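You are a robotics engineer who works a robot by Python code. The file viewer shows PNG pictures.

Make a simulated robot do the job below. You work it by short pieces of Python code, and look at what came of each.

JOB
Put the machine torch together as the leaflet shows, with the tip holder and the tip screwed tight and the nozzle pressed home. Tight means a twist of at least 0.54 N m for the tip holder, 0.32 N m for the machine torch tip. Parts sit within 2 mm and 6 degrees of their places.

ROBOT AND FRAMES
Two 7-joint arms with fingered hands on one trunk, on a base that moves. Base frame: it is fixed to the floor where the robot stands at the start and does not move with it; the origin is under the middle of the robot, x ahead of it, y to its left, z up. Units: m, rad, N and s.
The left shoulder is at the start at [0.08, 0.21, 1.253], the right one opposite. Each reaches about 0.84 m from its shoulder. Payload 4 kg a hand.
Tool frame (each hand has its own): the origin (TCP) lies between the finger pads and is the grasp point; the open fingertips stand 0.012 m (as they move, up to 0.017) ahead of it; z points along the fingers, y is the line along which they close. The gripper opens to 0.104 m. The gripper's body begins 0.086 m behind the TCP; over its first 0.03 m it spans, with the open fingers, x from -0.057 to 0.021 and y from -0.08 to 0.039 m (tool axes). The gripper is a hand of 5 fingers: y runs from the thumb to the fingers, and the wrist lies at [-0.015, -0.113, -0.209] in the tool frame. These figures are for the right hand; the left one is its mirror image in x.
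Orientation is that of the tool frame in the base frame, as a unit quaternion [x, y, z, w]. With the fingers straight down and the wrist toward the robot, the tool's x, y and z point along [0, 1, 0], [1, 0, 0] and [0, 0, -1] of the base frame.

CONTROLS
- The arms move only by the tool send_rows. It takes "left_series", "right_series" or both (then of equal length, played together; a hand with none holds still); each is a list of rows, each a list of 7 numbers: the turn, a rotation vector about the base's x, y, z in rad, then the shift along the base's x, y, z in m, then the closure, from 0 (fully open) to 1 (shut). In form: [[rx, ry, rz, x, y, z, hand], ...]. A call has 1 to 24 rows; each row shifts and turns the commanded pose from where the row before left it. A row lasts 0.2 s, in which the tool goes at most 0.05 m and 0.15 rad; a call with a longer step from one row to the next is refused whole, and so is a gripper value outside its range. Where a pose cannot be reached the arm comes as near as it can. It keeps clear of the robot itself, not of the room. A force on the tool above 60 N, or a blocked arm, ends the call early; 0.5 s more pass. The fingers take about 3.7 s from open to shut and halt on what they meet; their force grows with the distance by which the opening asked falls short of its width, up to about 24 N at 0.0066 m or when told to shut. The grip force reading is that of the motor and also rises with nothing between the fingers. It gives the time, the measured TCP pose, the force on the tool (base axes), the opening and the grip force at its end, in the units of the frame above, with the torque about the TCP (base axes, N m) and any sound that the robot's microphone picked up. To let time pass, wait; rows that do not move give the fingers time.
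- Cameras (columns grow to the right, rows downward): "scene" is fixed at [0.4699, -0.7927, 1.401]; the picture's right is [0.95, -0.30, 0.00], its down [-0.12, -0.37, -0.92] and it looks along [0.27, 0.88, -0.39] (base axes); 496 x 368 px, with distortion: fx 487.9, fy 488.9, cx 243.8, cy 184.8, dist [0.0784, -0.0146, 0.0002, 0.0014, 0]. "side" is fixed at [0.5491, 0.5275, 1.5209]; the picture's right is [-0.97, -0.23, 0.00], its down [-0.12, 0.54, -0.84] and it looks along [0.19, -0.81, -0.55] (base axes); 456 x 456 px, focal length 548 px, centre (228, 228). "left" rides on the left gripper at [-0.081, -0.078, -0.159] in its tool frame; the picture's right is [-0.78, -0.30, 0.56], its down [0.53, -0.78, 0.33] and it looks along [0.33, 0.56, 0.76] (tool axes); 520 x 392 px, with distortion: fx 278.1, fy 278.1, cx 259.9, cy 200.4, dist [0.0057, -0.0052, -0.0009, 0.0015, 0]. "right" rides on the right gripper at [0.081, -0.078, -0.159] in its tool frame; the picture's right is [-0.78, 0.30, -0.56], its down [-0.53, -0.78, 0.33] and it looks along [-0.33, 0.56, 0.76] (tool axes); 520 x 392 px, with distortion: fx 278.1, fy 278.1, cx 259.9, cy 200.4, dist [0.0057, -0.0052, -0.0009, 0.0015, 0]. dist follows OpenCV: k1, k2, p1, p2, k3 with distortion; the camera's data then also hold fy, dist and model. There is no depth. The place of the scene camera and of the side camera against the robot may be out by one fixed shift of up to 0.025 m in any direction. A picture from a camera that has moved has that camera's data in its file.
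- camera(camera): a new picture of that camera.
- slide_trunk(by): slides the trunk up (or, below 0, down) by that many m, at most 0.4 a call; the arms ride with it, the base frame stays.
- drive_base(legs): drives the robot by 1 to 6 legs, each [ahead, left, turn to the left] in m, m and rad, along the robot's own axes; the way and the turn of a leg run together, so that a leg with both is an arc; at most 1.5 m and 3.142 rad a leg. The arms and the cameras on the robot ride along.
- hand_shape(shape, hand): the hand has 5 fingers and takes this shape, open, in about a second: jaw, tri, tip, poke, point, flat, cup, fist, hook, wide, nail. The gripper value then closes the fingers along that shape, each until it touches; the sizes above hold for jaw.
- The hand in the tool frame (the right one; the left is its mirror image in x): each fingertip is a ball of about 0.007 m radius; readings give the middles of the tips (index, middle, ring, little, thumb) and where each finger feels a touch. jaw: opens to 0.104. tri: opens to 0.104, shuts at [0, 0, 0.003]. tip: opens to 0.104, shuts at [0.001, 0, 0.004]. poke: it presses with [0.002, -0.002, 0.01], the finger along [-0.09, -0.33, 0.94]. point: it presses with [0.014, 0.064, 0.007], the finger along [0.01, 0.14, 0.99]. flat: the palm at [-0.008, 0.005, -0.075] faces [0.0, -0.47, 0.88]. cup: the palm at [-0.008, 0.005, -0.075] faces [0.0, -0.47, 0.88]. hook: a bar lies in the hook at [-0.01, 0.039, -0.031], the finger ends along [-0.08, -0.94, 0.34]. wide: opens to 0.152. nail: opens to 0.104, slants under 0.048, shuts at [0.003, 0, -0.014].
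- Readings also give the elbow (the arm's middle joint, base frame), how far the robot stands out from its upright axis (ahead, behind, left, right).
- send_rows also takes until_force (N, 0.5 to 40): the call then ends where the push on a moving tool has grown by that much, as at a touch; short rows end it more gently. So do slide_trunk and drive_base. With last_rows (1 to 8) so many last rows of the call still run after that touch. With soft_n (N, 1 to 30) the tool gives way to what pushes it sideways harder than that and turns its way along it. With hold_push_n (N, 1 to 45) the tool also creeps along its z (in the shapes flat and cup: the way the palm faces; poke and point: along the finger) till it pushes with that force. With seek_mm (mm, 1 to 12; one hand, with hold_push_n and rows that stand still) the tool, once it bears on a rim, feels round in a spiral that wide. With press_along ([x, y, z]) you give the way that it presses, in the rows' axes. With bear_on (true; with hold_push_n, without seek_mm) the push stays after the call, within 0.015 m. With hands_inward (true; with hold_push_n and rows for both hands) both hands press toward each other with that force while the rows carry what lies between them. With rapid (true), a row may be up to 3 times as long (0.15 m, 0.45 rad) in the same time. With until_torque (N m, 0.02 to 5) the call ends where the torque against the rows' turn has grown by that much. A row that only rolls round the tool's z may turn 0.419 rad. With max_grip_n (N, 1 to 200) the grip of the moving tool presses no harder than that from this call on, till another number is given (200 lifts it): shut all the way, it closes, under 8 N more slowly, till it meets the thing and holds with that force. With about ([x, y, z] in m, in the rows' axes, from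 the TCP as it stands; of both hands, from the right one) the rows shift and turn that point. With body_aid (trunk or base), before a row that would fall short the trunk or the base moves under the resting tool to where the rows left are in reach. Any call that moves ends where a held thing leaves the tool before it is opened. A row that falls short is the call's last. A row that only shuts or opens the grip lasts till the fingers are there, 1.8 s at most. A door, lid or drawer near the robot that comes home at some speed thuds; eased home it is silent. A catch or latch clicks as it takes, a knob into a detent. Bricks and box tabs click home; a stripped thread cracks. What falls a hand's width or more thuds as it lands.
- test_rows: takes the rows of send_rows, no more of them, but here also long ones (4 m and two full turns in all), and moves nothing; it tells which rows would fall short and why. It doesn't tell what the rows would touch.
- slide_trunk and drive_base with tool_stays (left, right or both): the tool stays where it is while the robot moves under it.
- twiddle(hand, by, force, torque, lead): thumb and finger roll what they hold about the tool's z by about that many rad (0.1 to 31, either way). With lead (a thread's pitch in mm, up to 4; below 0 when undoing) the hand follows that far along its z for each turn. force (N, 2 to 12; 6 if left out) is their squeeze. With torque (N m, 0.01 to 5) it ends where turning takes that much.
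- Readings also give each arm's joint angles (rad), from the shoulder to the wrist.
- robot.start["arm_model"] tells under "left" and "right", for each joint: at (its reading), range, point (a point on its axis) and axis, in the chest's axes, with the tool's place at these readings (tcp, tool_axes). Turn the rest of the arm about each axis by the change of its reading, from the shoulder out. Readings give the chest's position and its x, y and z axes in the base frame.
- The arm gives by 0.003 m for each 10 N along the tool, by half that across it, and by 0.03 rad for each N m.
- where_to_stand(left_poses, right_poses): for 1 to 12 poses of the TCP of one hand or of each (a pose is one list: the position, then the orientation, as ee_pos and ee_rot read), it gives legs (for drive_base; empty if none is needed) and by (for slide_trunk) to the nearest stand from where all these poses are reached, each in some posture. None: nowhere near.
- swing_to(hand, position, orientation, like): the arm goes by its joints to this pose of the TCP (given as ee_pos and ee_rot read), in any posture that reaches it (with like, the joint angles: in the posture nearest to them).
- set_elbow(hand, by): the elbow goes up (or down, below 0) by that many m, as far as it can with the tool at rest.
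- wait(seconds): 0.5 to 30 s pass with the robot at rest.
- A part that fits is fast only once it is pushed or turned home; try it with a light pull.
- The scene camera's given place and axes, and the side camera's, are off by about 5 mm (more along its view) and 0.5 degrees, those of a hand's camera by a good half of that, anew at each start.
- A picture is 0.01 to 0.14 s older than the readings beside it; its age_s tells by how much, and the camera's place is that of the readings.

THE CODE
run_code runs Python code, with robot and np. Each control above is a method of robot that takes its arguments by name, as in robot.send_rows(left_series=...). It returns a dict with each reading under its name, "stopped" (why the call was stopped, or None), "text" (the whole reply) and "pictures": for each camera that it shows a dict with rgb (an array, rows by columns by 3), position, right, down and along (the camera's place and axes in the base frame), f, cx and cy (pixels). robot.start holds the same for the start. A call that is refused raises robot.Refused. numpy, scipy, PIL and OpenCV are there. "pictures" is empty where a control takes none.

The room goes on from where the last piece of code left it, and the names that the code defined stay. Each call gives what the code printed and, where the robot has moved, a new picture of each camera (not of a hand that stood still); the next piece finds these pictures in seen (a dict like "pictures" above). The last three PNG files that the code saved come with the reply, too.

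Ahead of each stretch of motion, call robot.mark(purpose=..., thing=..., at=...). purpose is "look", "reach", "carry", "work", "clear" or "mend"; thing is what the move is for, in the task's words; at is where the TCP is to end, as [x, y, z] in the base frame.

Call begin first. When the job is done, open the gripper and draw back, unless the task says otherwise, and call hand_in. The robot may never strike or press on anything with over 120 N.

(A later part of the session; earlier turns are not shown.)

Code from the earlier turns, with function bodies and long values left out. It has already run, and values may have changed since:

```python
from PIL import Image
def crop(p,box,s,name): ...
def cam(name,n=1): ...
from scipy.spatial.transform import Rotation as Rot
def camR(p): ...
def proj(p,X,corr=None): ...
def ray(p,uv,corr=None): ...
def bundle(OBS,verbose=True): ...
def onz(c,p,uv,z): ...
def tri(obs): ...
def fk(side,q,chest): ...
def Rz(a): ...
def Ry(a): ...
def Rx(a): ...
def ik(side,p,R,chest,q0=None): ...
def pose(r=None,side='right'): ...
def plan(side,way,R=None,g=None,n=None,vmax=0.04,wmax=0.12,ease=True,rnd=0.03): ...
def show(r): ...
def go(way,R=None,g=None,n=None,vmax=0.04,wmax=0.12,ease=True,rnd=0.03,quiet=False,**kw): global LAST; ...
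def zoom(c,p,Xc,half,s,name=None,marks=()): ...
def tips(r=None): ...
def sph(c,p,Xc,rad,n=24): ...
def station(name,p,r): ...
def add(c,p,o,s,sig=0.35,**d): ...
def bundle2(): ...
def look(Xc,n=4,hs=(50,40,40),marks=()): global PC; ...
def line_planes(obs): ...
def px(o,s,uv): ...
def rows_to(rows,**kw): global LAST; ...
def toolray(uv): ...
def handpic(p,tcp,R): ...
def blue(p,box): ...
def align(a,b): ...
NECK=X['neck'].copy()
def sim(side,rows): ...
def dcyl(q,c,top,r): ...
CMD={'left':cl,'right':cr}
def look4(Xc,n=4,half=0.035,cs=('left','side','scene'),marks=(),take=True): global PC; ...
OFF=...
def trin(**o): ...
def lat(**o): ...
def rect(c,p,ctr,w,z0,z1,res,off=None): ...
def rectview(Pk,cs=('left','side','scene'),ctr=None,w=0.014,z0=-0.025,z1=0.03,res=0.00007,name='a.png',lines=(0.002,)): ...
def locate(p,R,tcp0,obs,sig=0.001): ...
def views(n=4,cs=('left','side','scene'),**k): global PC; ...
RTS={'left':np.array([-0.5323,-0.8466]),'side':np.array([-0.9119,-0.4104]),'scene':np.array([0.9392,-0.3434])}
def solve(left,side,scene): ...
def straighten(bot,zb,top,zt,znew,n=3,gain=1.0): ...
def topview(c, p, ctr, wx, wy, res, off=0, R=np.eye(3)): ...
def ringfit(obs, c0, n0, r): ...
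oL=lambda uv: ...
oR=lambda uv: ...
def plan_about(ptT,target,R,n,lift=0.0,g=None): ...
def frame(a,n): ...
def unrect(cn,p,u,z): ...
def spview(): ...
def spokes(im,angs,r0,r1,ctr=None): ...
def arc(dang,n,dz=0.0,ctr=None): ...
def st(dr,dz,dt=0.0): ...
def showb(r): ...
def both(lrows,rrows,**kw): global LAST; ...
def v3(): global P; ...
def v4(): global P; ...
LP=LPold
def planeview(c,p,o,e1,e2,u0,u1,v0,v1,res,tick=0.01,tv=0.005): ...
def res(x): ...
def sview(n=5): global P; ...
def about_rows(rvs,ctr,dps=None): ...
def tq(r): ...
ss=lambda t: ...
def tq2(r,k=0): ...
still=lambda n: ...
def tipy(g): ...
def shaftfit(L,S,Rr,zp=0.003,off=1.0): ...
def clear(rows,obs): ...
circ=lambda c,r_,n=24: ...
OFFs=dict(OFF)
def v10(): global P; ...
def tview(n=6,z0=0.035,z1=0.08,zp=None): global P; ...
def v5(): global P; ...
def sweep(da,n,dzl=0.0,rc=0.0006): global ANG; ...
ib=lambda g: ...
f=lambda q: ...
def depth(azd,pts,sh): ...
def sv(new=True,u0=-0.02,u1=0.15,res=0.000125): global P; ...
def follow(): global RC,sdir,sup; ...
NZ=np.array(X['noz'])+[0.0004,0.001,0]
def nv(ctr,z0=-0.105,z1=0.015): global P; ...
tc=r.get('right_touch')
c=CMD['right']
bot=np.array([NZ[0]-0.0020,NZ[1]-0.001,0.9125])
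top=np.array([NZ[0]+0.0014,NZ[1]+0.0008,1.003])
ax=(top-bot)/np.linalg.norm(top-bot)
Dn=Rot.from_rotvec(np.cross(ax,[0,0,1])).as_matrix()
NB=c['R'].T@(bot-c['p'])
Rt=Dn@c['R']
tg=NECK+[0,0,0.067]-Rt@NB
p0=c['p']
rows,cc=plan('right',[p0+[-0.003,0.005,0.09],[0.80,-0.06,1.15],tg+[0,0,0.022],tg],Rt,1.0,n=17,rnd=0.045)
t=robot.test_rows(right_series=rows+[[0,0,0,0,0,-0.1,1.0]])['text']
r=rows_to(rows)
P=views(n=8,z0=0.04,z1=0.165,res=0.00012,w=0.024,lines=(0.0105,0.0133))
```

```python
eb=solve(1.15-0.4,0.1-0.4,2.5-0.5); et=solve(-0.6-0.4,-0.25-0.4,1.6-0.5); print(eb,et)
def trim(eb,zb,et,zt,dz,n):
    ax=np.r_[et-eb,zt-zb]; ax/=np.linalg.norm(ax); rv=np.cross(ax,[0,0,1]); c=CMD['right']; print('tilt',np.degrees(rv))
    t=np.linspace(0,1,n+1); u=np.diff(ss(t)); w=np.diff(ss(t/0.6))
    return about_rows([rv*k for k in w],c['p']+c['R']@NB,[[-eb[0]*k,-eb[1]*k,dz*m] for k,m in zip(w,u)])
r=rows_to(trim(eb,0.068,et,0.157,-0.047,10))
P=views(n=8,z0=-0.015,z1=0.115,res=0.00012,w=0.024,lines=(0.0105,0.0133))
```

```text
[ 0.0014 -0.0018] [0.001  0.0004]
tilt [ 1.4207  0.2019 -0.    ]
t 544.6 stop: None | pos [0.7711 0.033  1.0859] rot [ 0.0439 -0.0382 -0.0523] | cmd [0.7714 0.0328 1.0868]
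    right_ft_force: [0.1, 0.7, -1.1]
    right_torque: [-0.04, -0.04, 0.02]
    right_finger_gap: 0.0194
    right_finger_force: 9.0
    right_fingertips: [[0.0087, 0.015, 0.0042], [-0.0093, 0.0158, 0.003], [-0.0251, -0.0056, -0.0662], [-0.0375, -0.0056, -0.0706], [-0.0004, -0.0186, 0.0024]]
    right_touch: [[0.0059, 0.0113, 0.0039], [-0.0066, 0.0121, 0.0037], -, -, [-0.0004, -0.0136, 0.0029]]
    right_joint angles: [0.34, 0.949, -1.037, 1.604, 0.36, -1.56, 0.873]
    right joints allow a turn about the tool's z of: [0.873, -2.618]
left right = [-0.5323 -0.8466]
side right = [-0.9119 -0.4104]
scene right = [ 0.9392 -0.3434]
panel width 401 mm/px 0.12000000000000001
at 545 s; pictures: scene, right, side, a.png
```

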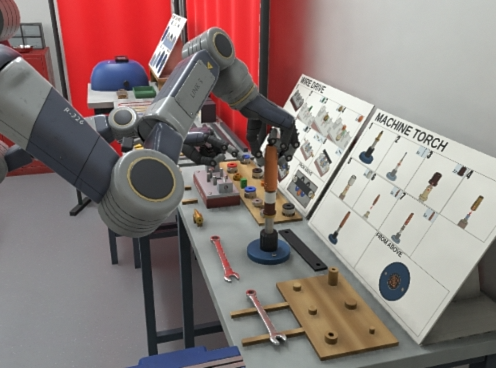

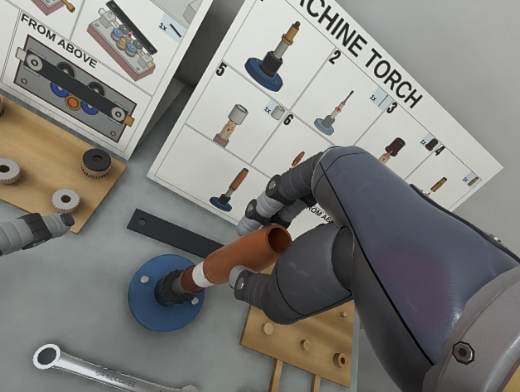

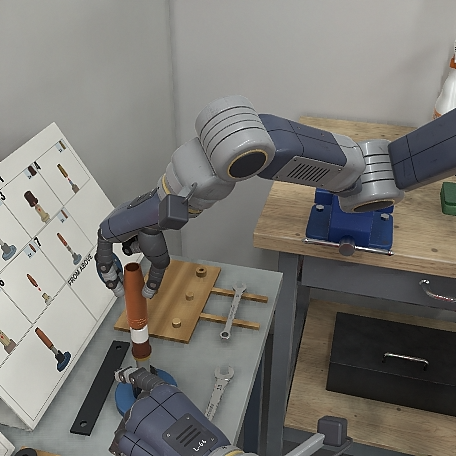

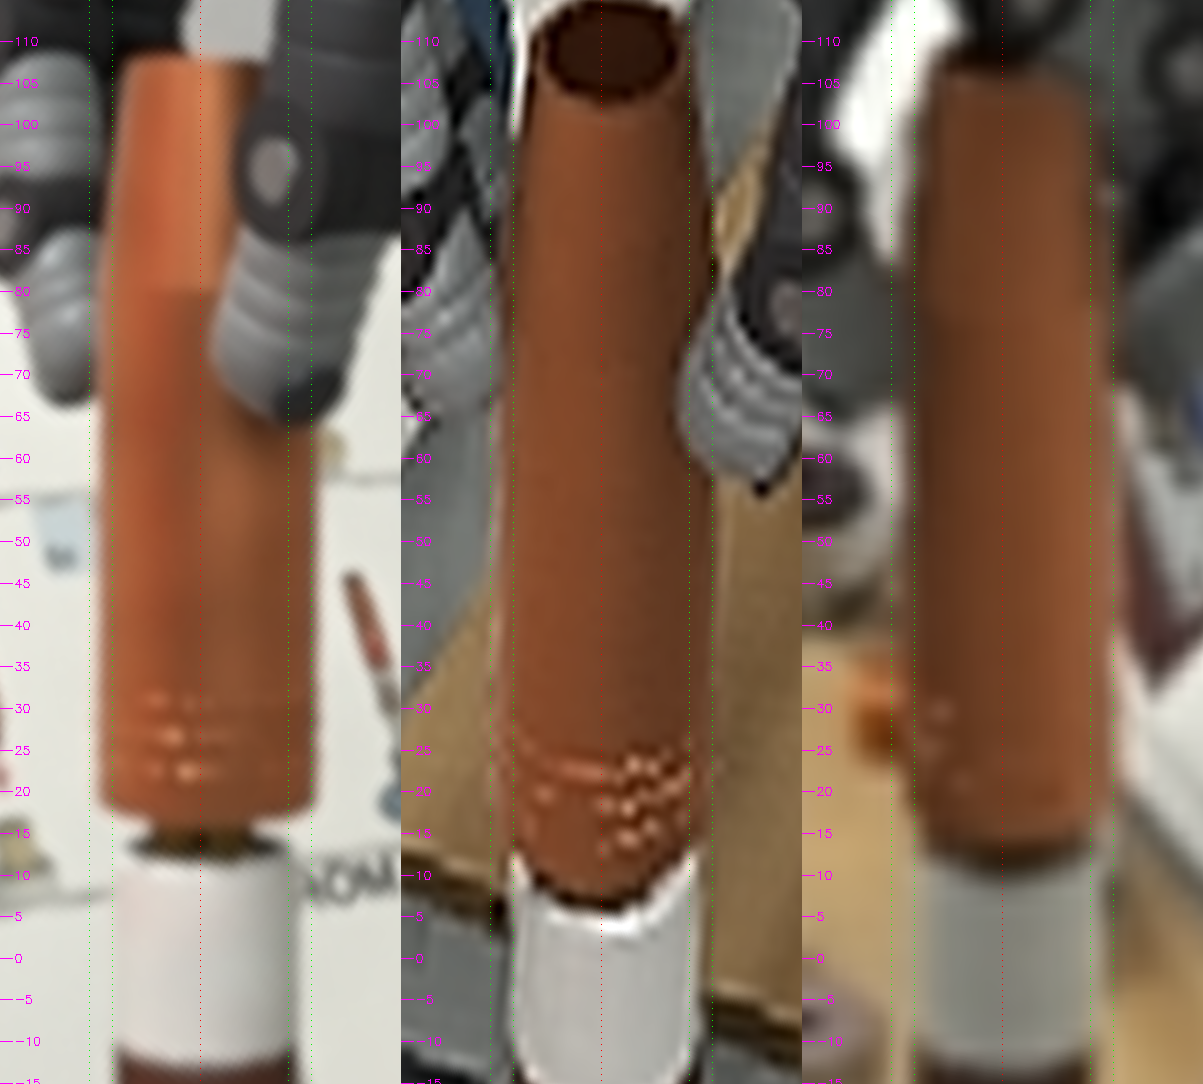

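```python
eb=solve(0.25,-0.45,0.5); et=solve(0.45,0.65,-0.1); print(eb,et)
rows=trim(eb,0.018,et,0.108,-0.003,3)+[st(0,-0.001)]*3+[st(0,-0.0015)]*2+[st(0,-0.002)]*3
r=rows_to(rows,until_force=3)
P=views(n=8,z0=-0.03,z1=0.10,res=0.00012,w=0.024,lines=(0.0105,0.0133))
```

```text
[ 0.0005 -0.0005] [-0.0003 -0.0004]
tilt [ 0.1227  0.5254 -0.    ]
t 547.2 stop: None | pos [0.773  0.0333 1.0712] rot [ 0.0467 -0.0269 -0.0523] | cmd [0.7715 0.0333 1.0718]
    right_ft_force: [0.7, -0.7, -1.2]
    right_torque: [-0.05, 0.01, 0.03]
    right_finger_gap: 0.0203
    right_finger_force: 8.9
    right_fingertips: [[0.0087, 0.0141, 0.0037], [-0.0093, 0.0158, 0.003], [-0.0251, -0.0056, -0.0662], [-0.0375, -0.0056, -0.0706], [0.0001, -0.0187, 0.0029]]
    right_touch: [[0.007, 0.0097, 0.0039], [-0.0063, 0.0109, 0.0029], -, -, [0.0, -0.0127, 0.0034]]
    right_joint angles: [0.353, 0.93, -1.065, 1.587, 0.356, -1.527, 0.883]
    right joints allow a turn about the tool's z of: [2.094, -2.618]
left right = [-0.5323 -0.8466]
side right = [-0.9119 -0.4104]
scene right = [ 0.9392 -0.3434]
panel width 401 mm/px 0.12000000000000001
at 547 s; pictures: scene, right, side, a.png
```

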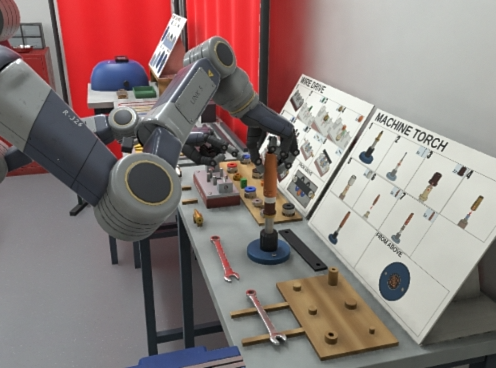

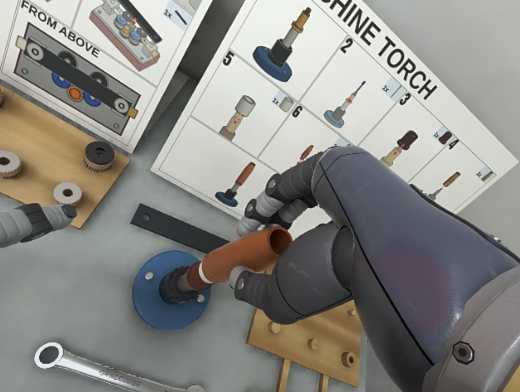

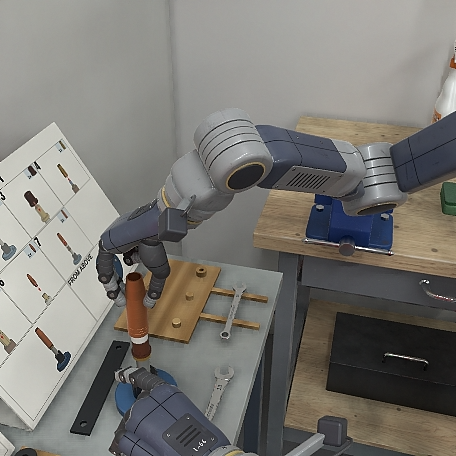

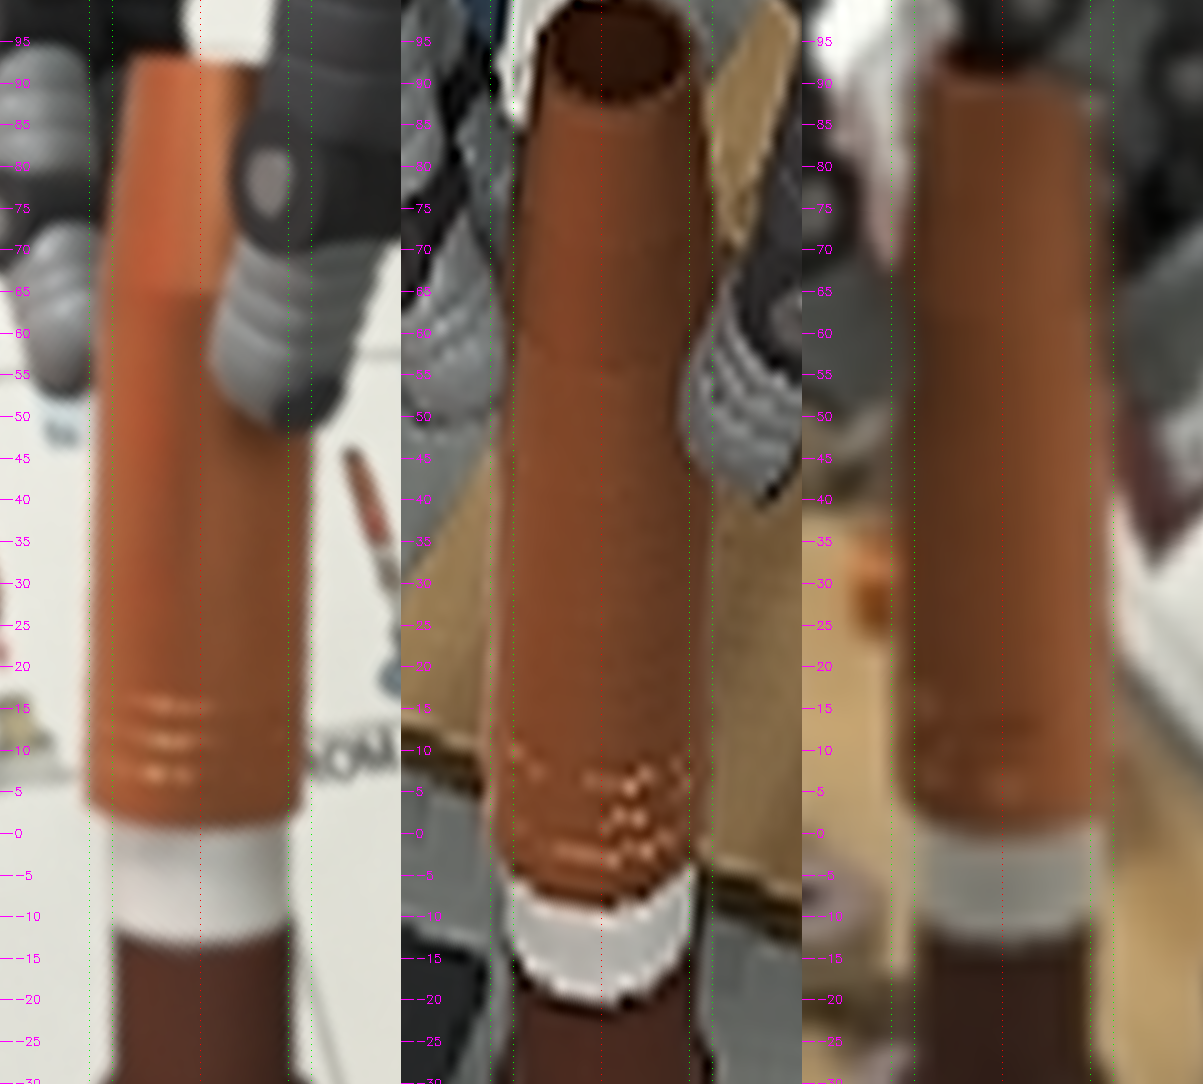

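```python
eb=0.8*solve(-1.2,-1.6,0.1); et=0.7*solve(1.4,1.5,0.2); print(eb,et)
rows=trim(eb,0.0035,et,0.093,-0.009,6)
r=rows_to(rows,until_force=3)
P=views(n=8,z0=-0.04,z1=0.09,res=0.00012,w=0.024,lines=(0.0105,0.0133))
```

```text
[0.0006 0.0008] [-0.0004 -0.001 ]
tilt [-1.1543  0.6417  0.    ]
t 548.9 stop: None | pos [0.771  0.0328 1.0638] rot [ 0.0269 -0.0184 -0.0537] | cmd [0.7715 0.0336 1.0628]
    right_ft_force: [-0.4, -0.2, -1.7]
    right_torque: [-0.01, 0.0, 0.0]
    right_finger_gap: 0.0203
    right_finger_force: 8.6
    right_fingertips: [[0.0087, 0.0141, 0.0037], [-0.0093, 0.0158, 0.003], [-0.0251, -0.0056, -0.0662], [-0.0375, -0.0056, -0.0706], [0.0001, -0.0187, 0.0029]]
    right_touch: [[0.0071, 0.01, 0.0045], [-0.0066, 0.0107, 0.0029], -, -, [-0.0002, -0.014, 0.0029]]
    right_joint angles: [0.342, 0.923, -1.075, 1.567, 0.342, -1.527, 0.883]
    right joints allow a turn about the tool's z of: [2.094, -2.618]
left right = [-0.5323 -0.8466]
side right = [-0.9119 -0.4104]
scene right = [ 0.9392 -0.3434]
panel width 401 mm/px 0.12000000000000001
at 549 s; pictures: scene, right, side, a.png
```

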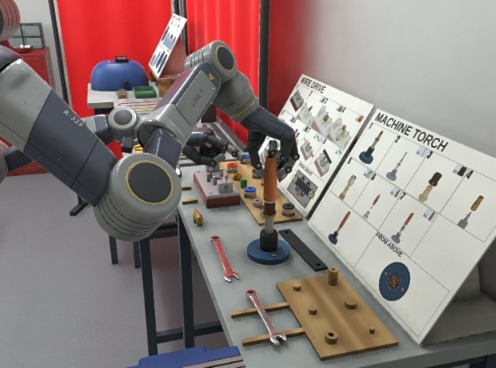

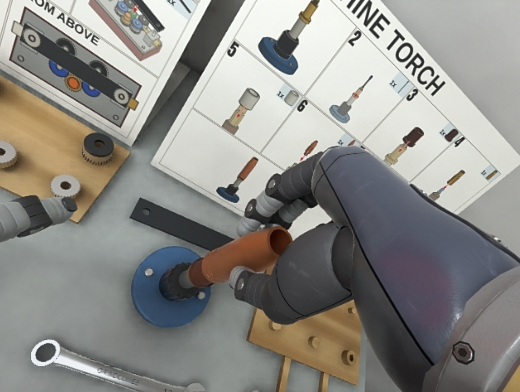

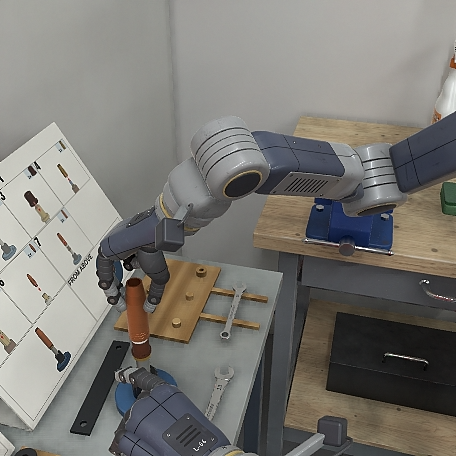

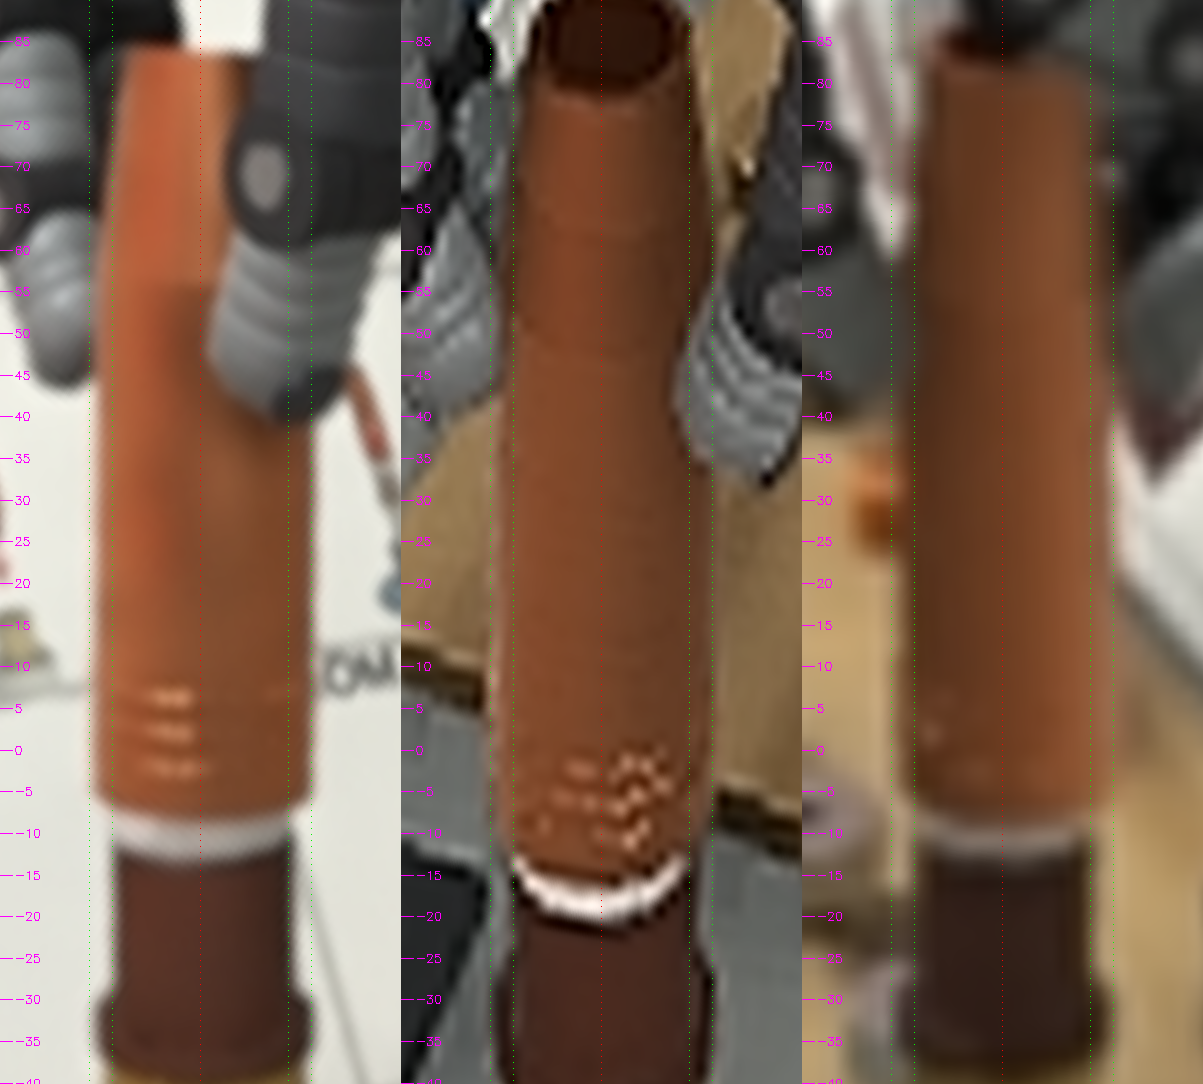

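```python
robot.mark(purpose='work',thing='nozzle',at=[float(v) for v in CMD['right']['p']-[0,0,0.026]])
r=rows_to([st(0,-0.002)]*3+[st(0,-0.0025)]*5+[st(0,-0.0015)]*6,until_force=4)
P=views(n=8,z0=-0.05,z1=0.08,res=0.00012,w=0.024,lines=(0.0105,0.0133))
```

```text
t 550.7 stop: stopped in row 6 (right hand): the force on the tool changed by as much as was asked; the commanded pose now lies on the row's line, as far along as the tool got | pos [0.7714 0.0334 1.0543] rot [ 0.0269 -0.0156 -0.0537] | cmd [0.7714 0.0334 1.0543]
    right_ft_force: [1.0, -0.9, -1.2]
    right_torque: [0.02, 0.01, 0.0]
    right_finger_gap: 0.0202
    right_finger_force: 9.0
    right_fingertips: [[0.0087, 0.0141, 0.0037], [-0.0093, 0.0158, 0.003], [-0.0251, -0.0056, -0.0662], [-0.0375, -0.0056, -0.0706], [0.0001, -0.0187, 0.0029]]
    right_touch: [[0.0071, 0.0101, 0.0045], [-0.0069, 0.011, 0.003], -, -, [0.0004, -0.0134, 0.0024]]
    right_joint angles: [0.344, 0.906, -1.082, 1.56, 0.326, -1.508, 0.881]
    right joints allow a turn about the tool's z of: [1.047, -2.618]
    stopped in row 6 (right hand): the force on the tool changed by as much as was asked; the commanded pose now lies on the row's line, as far along as the tool got
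left right = [-0.5323 -0.8466]
side right = [-0.9119 -0.4104]
scene right = [ 0.9392 -0.3434]
panel width 401 mm/px 0.12000000000000001
at 551 s; pictures: scene, right, side, a.png
```

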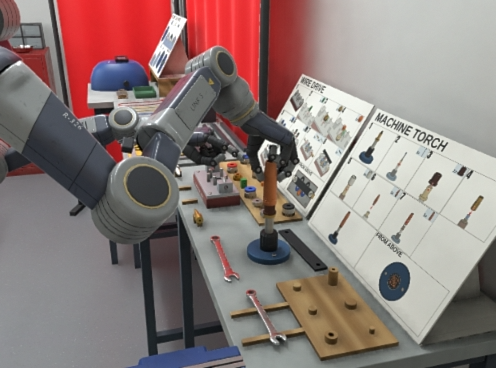

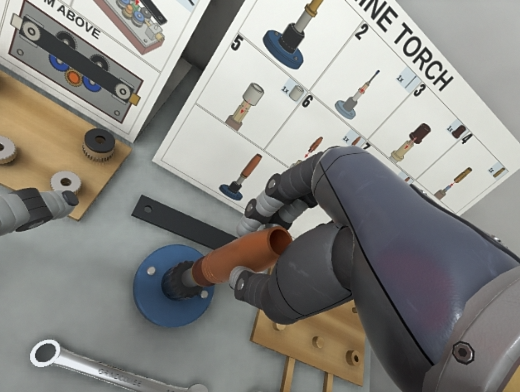

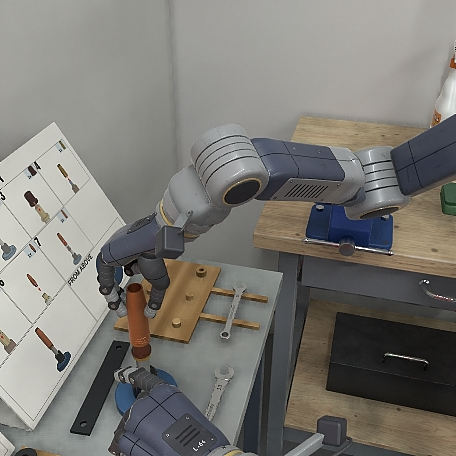

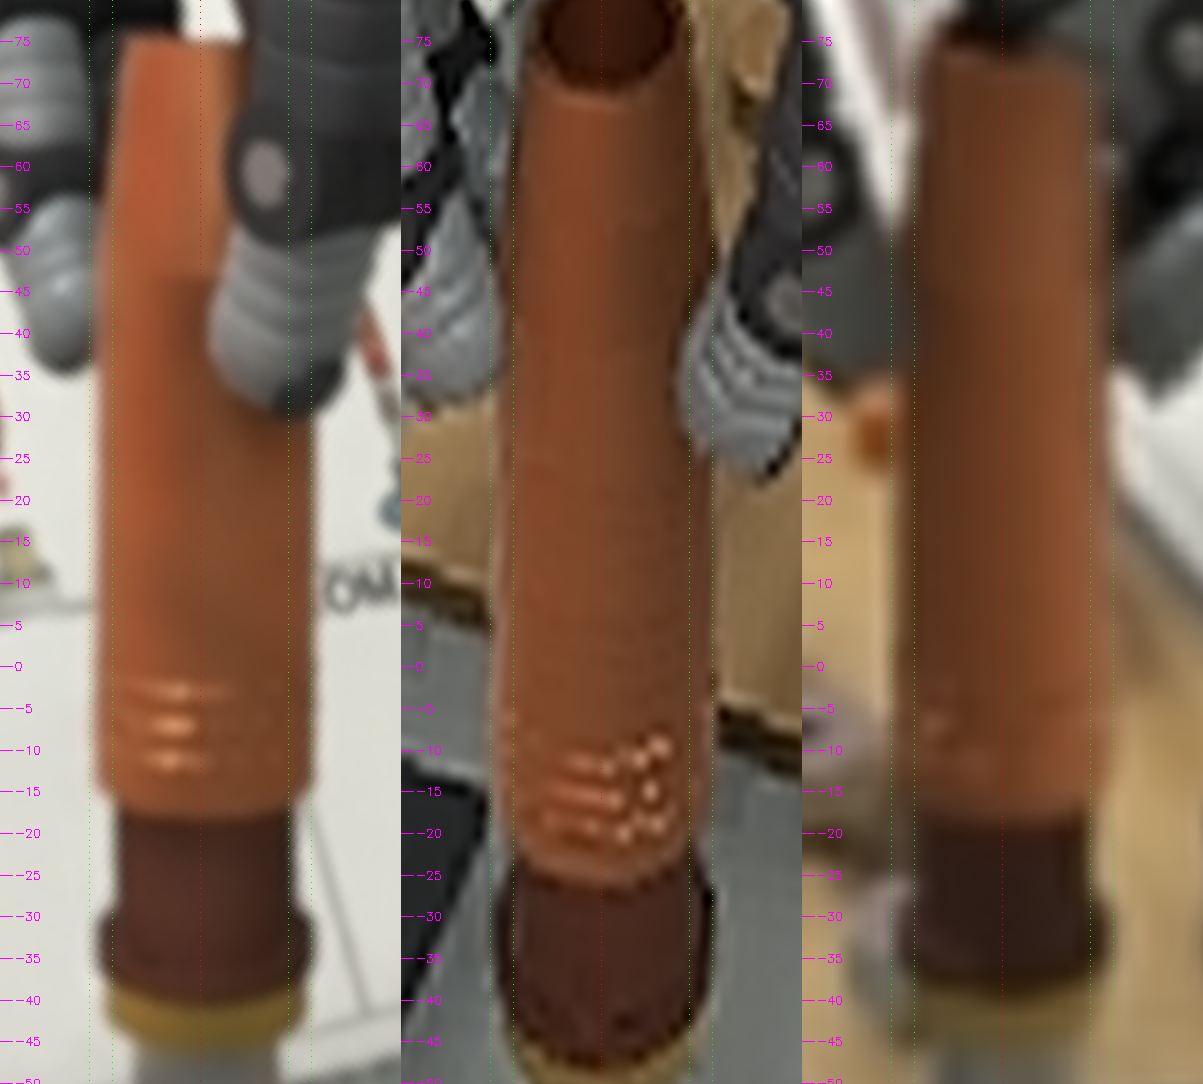

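```python
r=rows_to([st(0,-0.0005)]+[st(0,-0.001)]+[st(0,-0.0015)]*4+still(2),until_force=14,max_grip_n=17)
P=views(n=8,z0=-0.05,z1=0.08,res=0.00012,w=0.024,lines=(0.0105,0.0133))
```

```text
t 552.5 stop: None | pos [0.7709 0.0335 1.0492] rot [ 0.0269 -0.0212 -0.0524] | cmd [0.7714 0.0334 1.0468]
    right_ft_force: [0.9, 0.5, 2.8]
    right_mean force: [-0.67, -0.34, 2.3]
    right_torque: [-0.02, -0.02, 0.04]
    right_finger_gap: 0.0185
    right_finger_force: 16.8
    right_fingertips: [[0.0081, 0.0136, 0.0042], [-0.0091, 0.015, 0.0034], [-0.0251, -0.0056, -0.0662], [-0.0375, -0.0056, -0.0706], [-0.0003, -0.0176, 0.0028]]
    right_touch: [[0.0058, 0.0097, 0.0045], [-0.0062, 0.0113, 0.0025], -, -, [-0.0001, -0.0129, 0.0033]]
    right_joint angles: [0.347, 0.892, -1.087, 1.557, 0.314, -1.494, 0.881]
    right joints allow a turn about the tool's z of: [1.047, -2.618]
left right = [-0.5323 -0.8466]
side right = [-0.9119 -0.4104]
scene right = [ 0.9392 -0.3434]
panel width 401 mm/px 0.12000000000000001
at 552 s; pictures: scene, right, side, a.png
```

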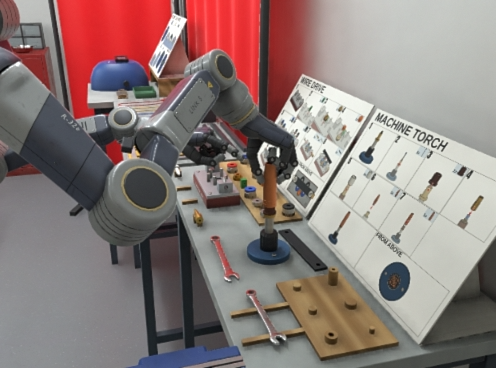

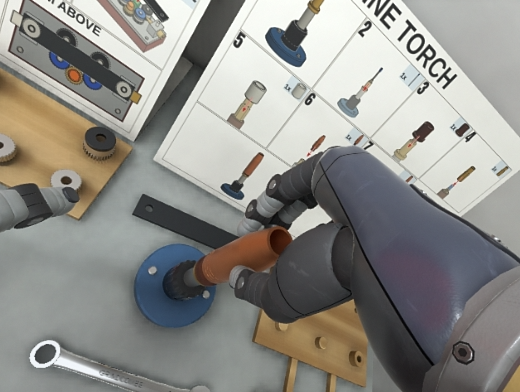

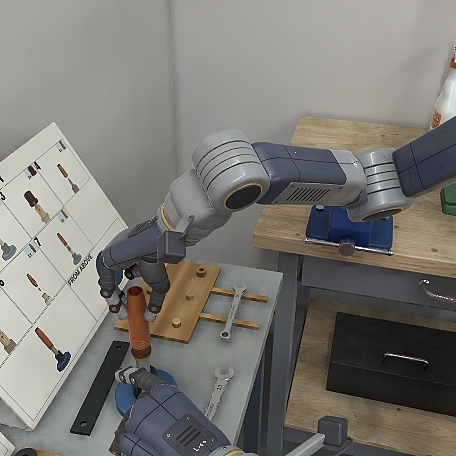

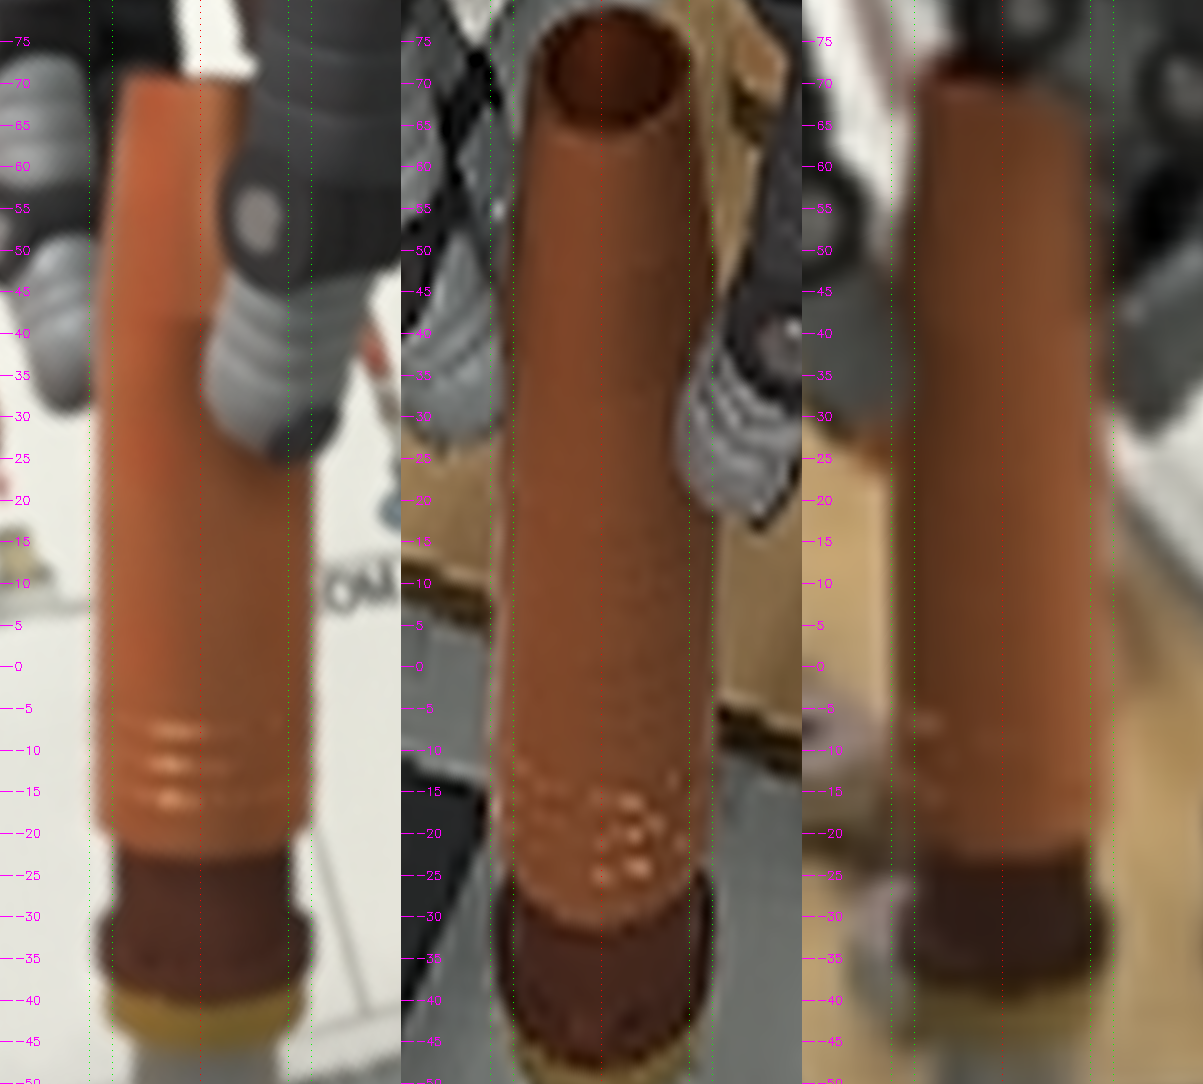

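```python
rows=[[0,0,0,0.0001,0,-0.0015,1.0]]*4+[st(0,-0.0015)]*2+[st(0,-0.001)]*5+still(3)
r=rows_to(rows,until_force=15,max_grip_n=21)
P=views(n=8,z0=-0.05,z1=0.08,res=0.00012,w=0.024,lines=(0.0105,0.0133))
```

```text
t 555.4 stop: None | pos [0.7725 0.0349 1.0409] rot [ 0.0255 -0.0226 -0.0524] | cmd [0.7718 0.0334 1.0328]
    right_ft_force: [-0.2, 0.5, 10.5]
    right_mean force: [-0.2, -0.25, 10.9]
    right_torque: [0.02, -0.04, 0.01]
    right_finger_gap: 0.0173
    right_finger_force: 20.7
    right_fingertips: [[0.0087, 0.0145, 0.004], [-0.0091, 0.015, 0.0034], [-0.0251, -0.0056, -0.0662], [-0.0375, -0.0056, -0.0706], [-0.0003, -0.0176, 0.0028]]
    right_touch: [[0.0061, 0.0096, 0.0041], [-0.0061, 0.0113, 0.0039], -, -, [-0.0004, -0.0129, 0.0038]]
    right_joint angles: [0.349, 0.876, -1.094, 1.541, 0.298, -1.468, 0.88]
    right joints allow a turn about the tool's z of: [2.094, -2.443]
left right = [-0.5323 -0.8466]
side right = [-0.9119 -0.4104]
scene right = [ 0.9392 -0.3434]
panel width 401 mm/px 0.12000000000000001
at 555 s; pictures: scene, right, side, a.png
```

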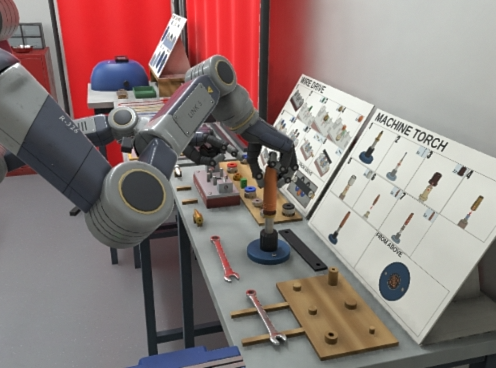

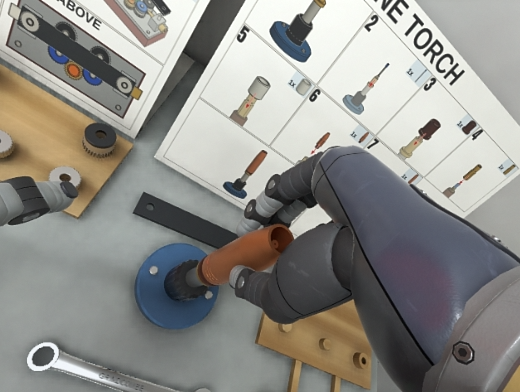

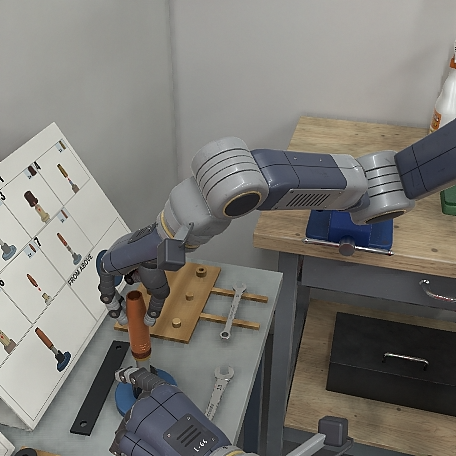

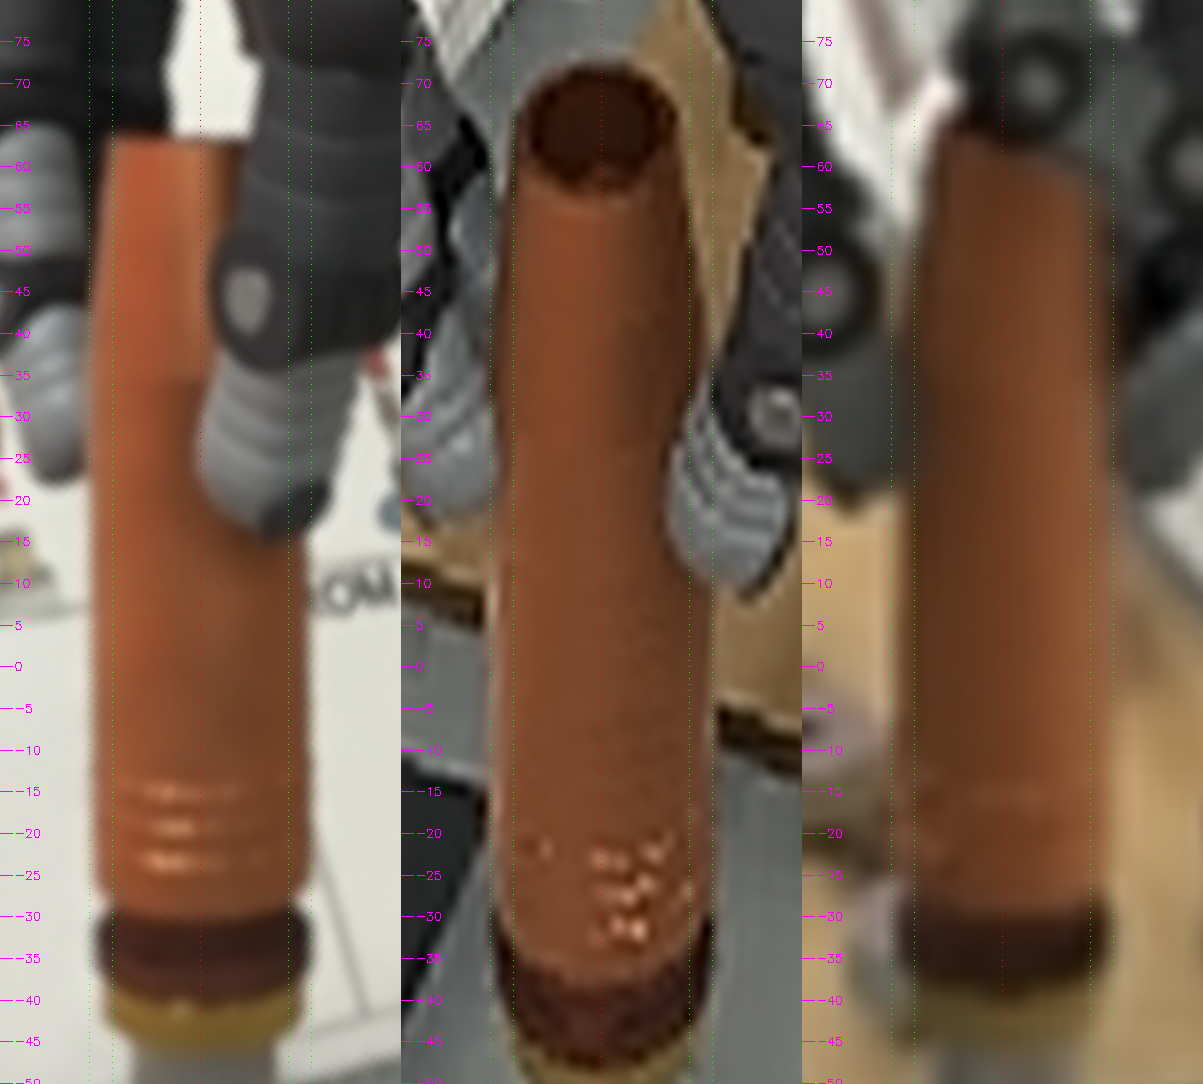

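```python
rows=[[0,0,0,-0.00005,-0.00012,-0.001,1.0]]*10+still(3)
r=rows_to(rows,until_force=13,max_grip_n=24)
P=views(n=8,z0=-0.05,z1=0.08,res=0.00012,w=0.024,lines=(0.0105,0.0133))
```

```text
t 558.2 stop: None | pos [0.7719 0.0352 1.0342] rot [ 0.0283 -0.0283 -0.0495] | cmd [0.7713 0.0322 1.0228]
    right_ft_force: [0.2, 0.7, 15.8]
    right_mean force: [-0.25, 1.25, 15.67]
    right_torque: [-0.01, -0.01, 0.0]
    right_finger_gap: 0.0172
    right_finger_force: 24.1
    right_fingertips: [[0.0102, 0.013, 0.0046], [-0.0091, 0.015, 0.0034], [-0.0251, -0.0056, -0.0662], [-0.0375, -0.0056, -0.0706], [0.0009, -0.0172, 0.0028]]
    right_touch: [[0.0076, 0.0103, 0.0038], [-0.0068, 0.0111, 0.0039], -, -, [0.0002, -0.0134, 0.0034]]
    right_joint angles: [0.356, 0.855, -1.103, 1.538, 0.281, -1.445, 0.878]
    right joints allow a turn about the tool's z of: [1.222, -2.443]
    heard: snap
left right = [-0.5323 -0.8466]
side right = [-0.9119 -0.4104]
scene right = [ 0.9392 -0.3434]
panel width 401 mm/px 0.12000000000000001
at 558 s; pictures: scene, right, side, a.png
```

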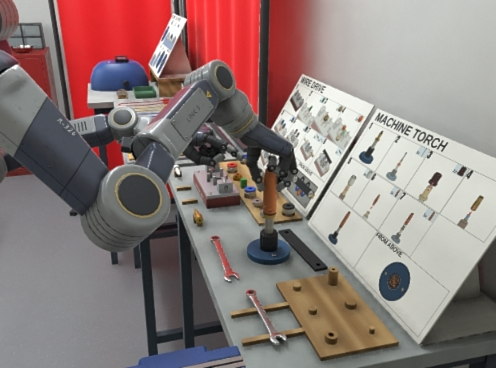

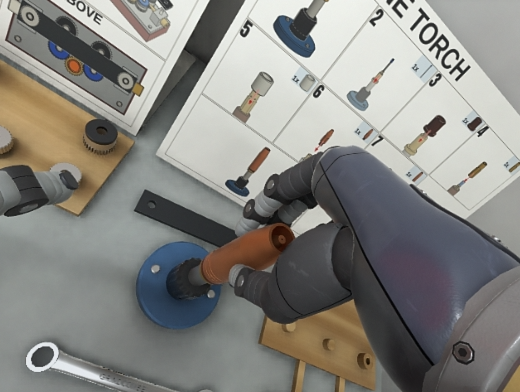

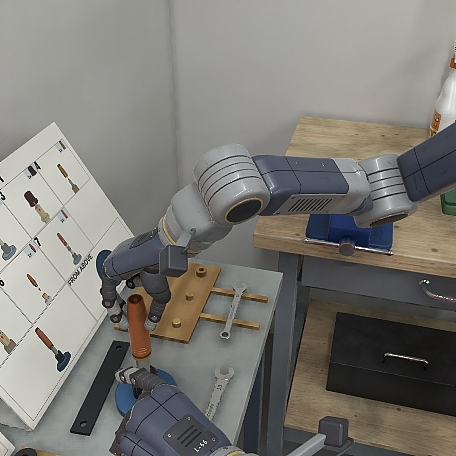

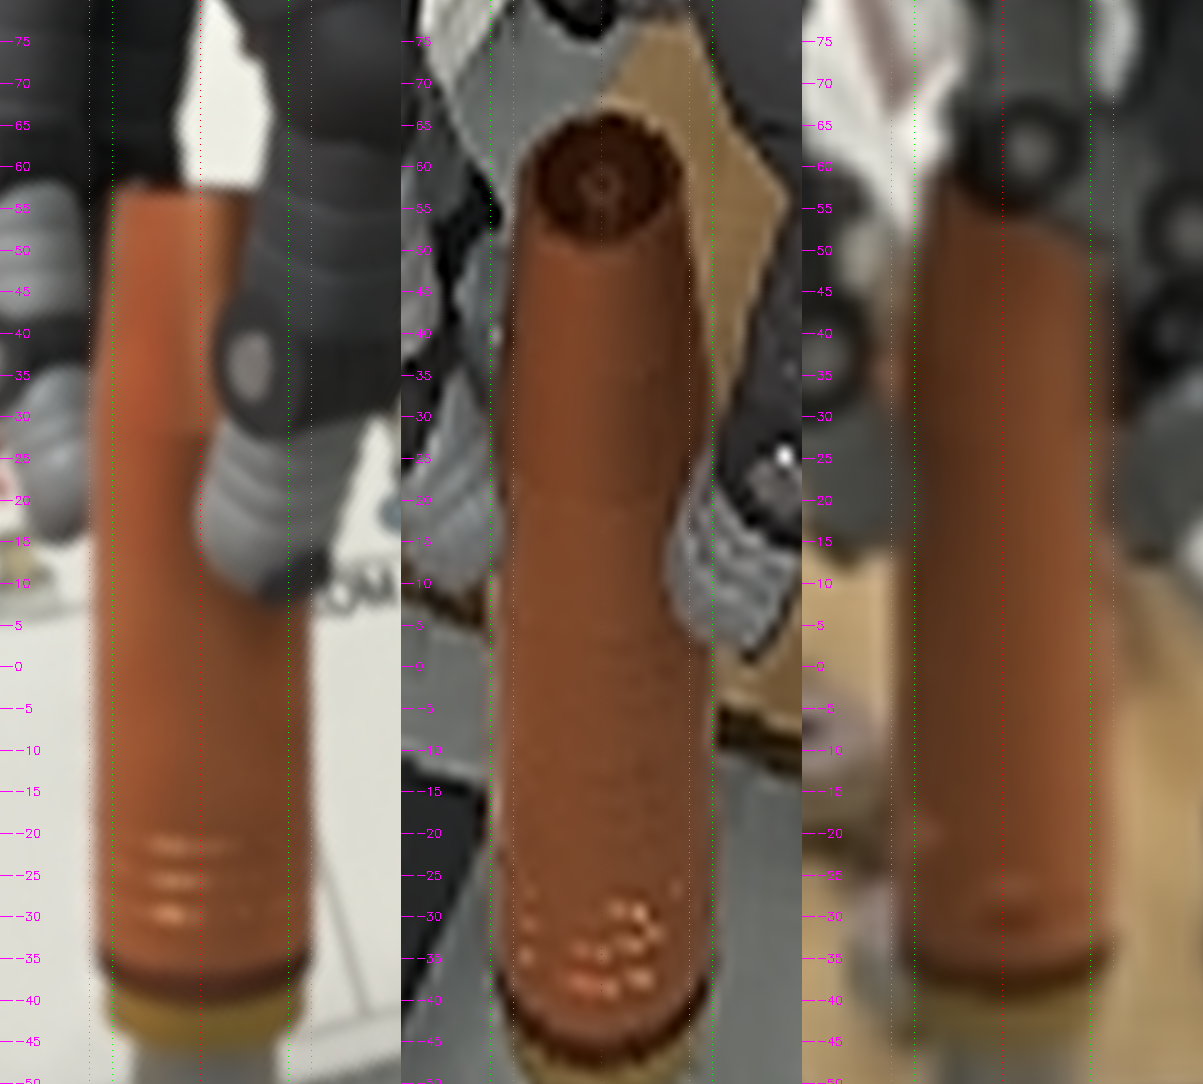

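```python
def strip(): 
    p=cam('left',8)
    for a in('position','right','down','along'): p[a]=LP[a]
    return planeview('left',p,NECK,np.r_[RTS['left'],0],[0,0,1],-0.02,0.02,-0.05,0.07,0.00011)
S=[strip()]
r=rows_to([st(0,-0.0012)]*3+still(2),until_force=8); S.append(strip())
zrel=pose(r)[0][2]+0.0005; dz=zrel+0.0028-CMD['right']['p'][2]; print(dz)
r=rows_to([[0,0,0,0.0002*k,0.0012*k,dz*k,1.0] for k in np.diff(ss(np.linspace(0,1,8)))]+still(3)); S.append(strip())
Image.fromarray(np.hstack(S)).save('a.png')
```

```text
t 559.4 stop: None | pos [0.7723 0.0341 1.0315] rot [ 0.0255 -0.0311 -0.0524] | cmd [0.7713 0.0322 1.0192]
    right_ft_force: [0.0, 1.3, 18.4]
    right_mean force: [-0.76, 0.28, 19.22]
    right_torque: [-0.02, -0.14, 0.01]
    right_finger_gap: 0.0168
    right_finger_force: 23.9
    right_fingertips: [[0.0106, 0.0141, 0.0045], [-0.0091, 0.015, 0.0034], [-0.0251, -0.0056, -0.0662], [-0.0375, -0.0056, -0.0706], [0.0009, -0.0172, 0.0028]]
    right_touch: [[0.0077, 0.009, 0.0042], [-0.0061, 0.0114, 0.0047], -, -, [0.0022, -0.0133, 0.0027]]
    right_joint angles: [0.358, 0.85, -1.105, 1.536, 0.274, -1.436, 0.878]
    right joints allow a turn about the tool's z of: [2.094, -2.443]
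0.015599999999998948
t 561.5 stop: None | pos [0.7719 0.0342 1.0335] rot [ 0.0226 -0.017  -0.0552] | cmd [0.7715 0.0334 1.0348]
    right_ft_force: [0.6, -0.3, -5.7]
    right_mean force: [1.11, -0.69, -5.33]
    right_torque: [-0.01, -0.09, -0.04]
    right_finger_gap: 0.015
    right_finger_force: 24.1
    right_fingertips: [[0.0106, 0.0141, 0.0045], [-0.0092, 0.0161, 0.0027], [-0.0251, -0.0056, -0.0662], [-0.0375, -0.0056, -0.0706], [0.0009, -0.0172, 0.0028]]
    right_touch: [[0.0086, 0.0115, 0.004], [-0.0065, 0.0123, 0.0049], -, -, [0.0005, -0.0132, 0.0032]]
    right_joint angles: [0.349, 0.859, -1.096, 1.543, 0.284, -1.468, 0.878]
    right joints allow a turn about the tool's z of: [2.094, -2.443]
at 562 s; pictures: scene, side, a.png
```

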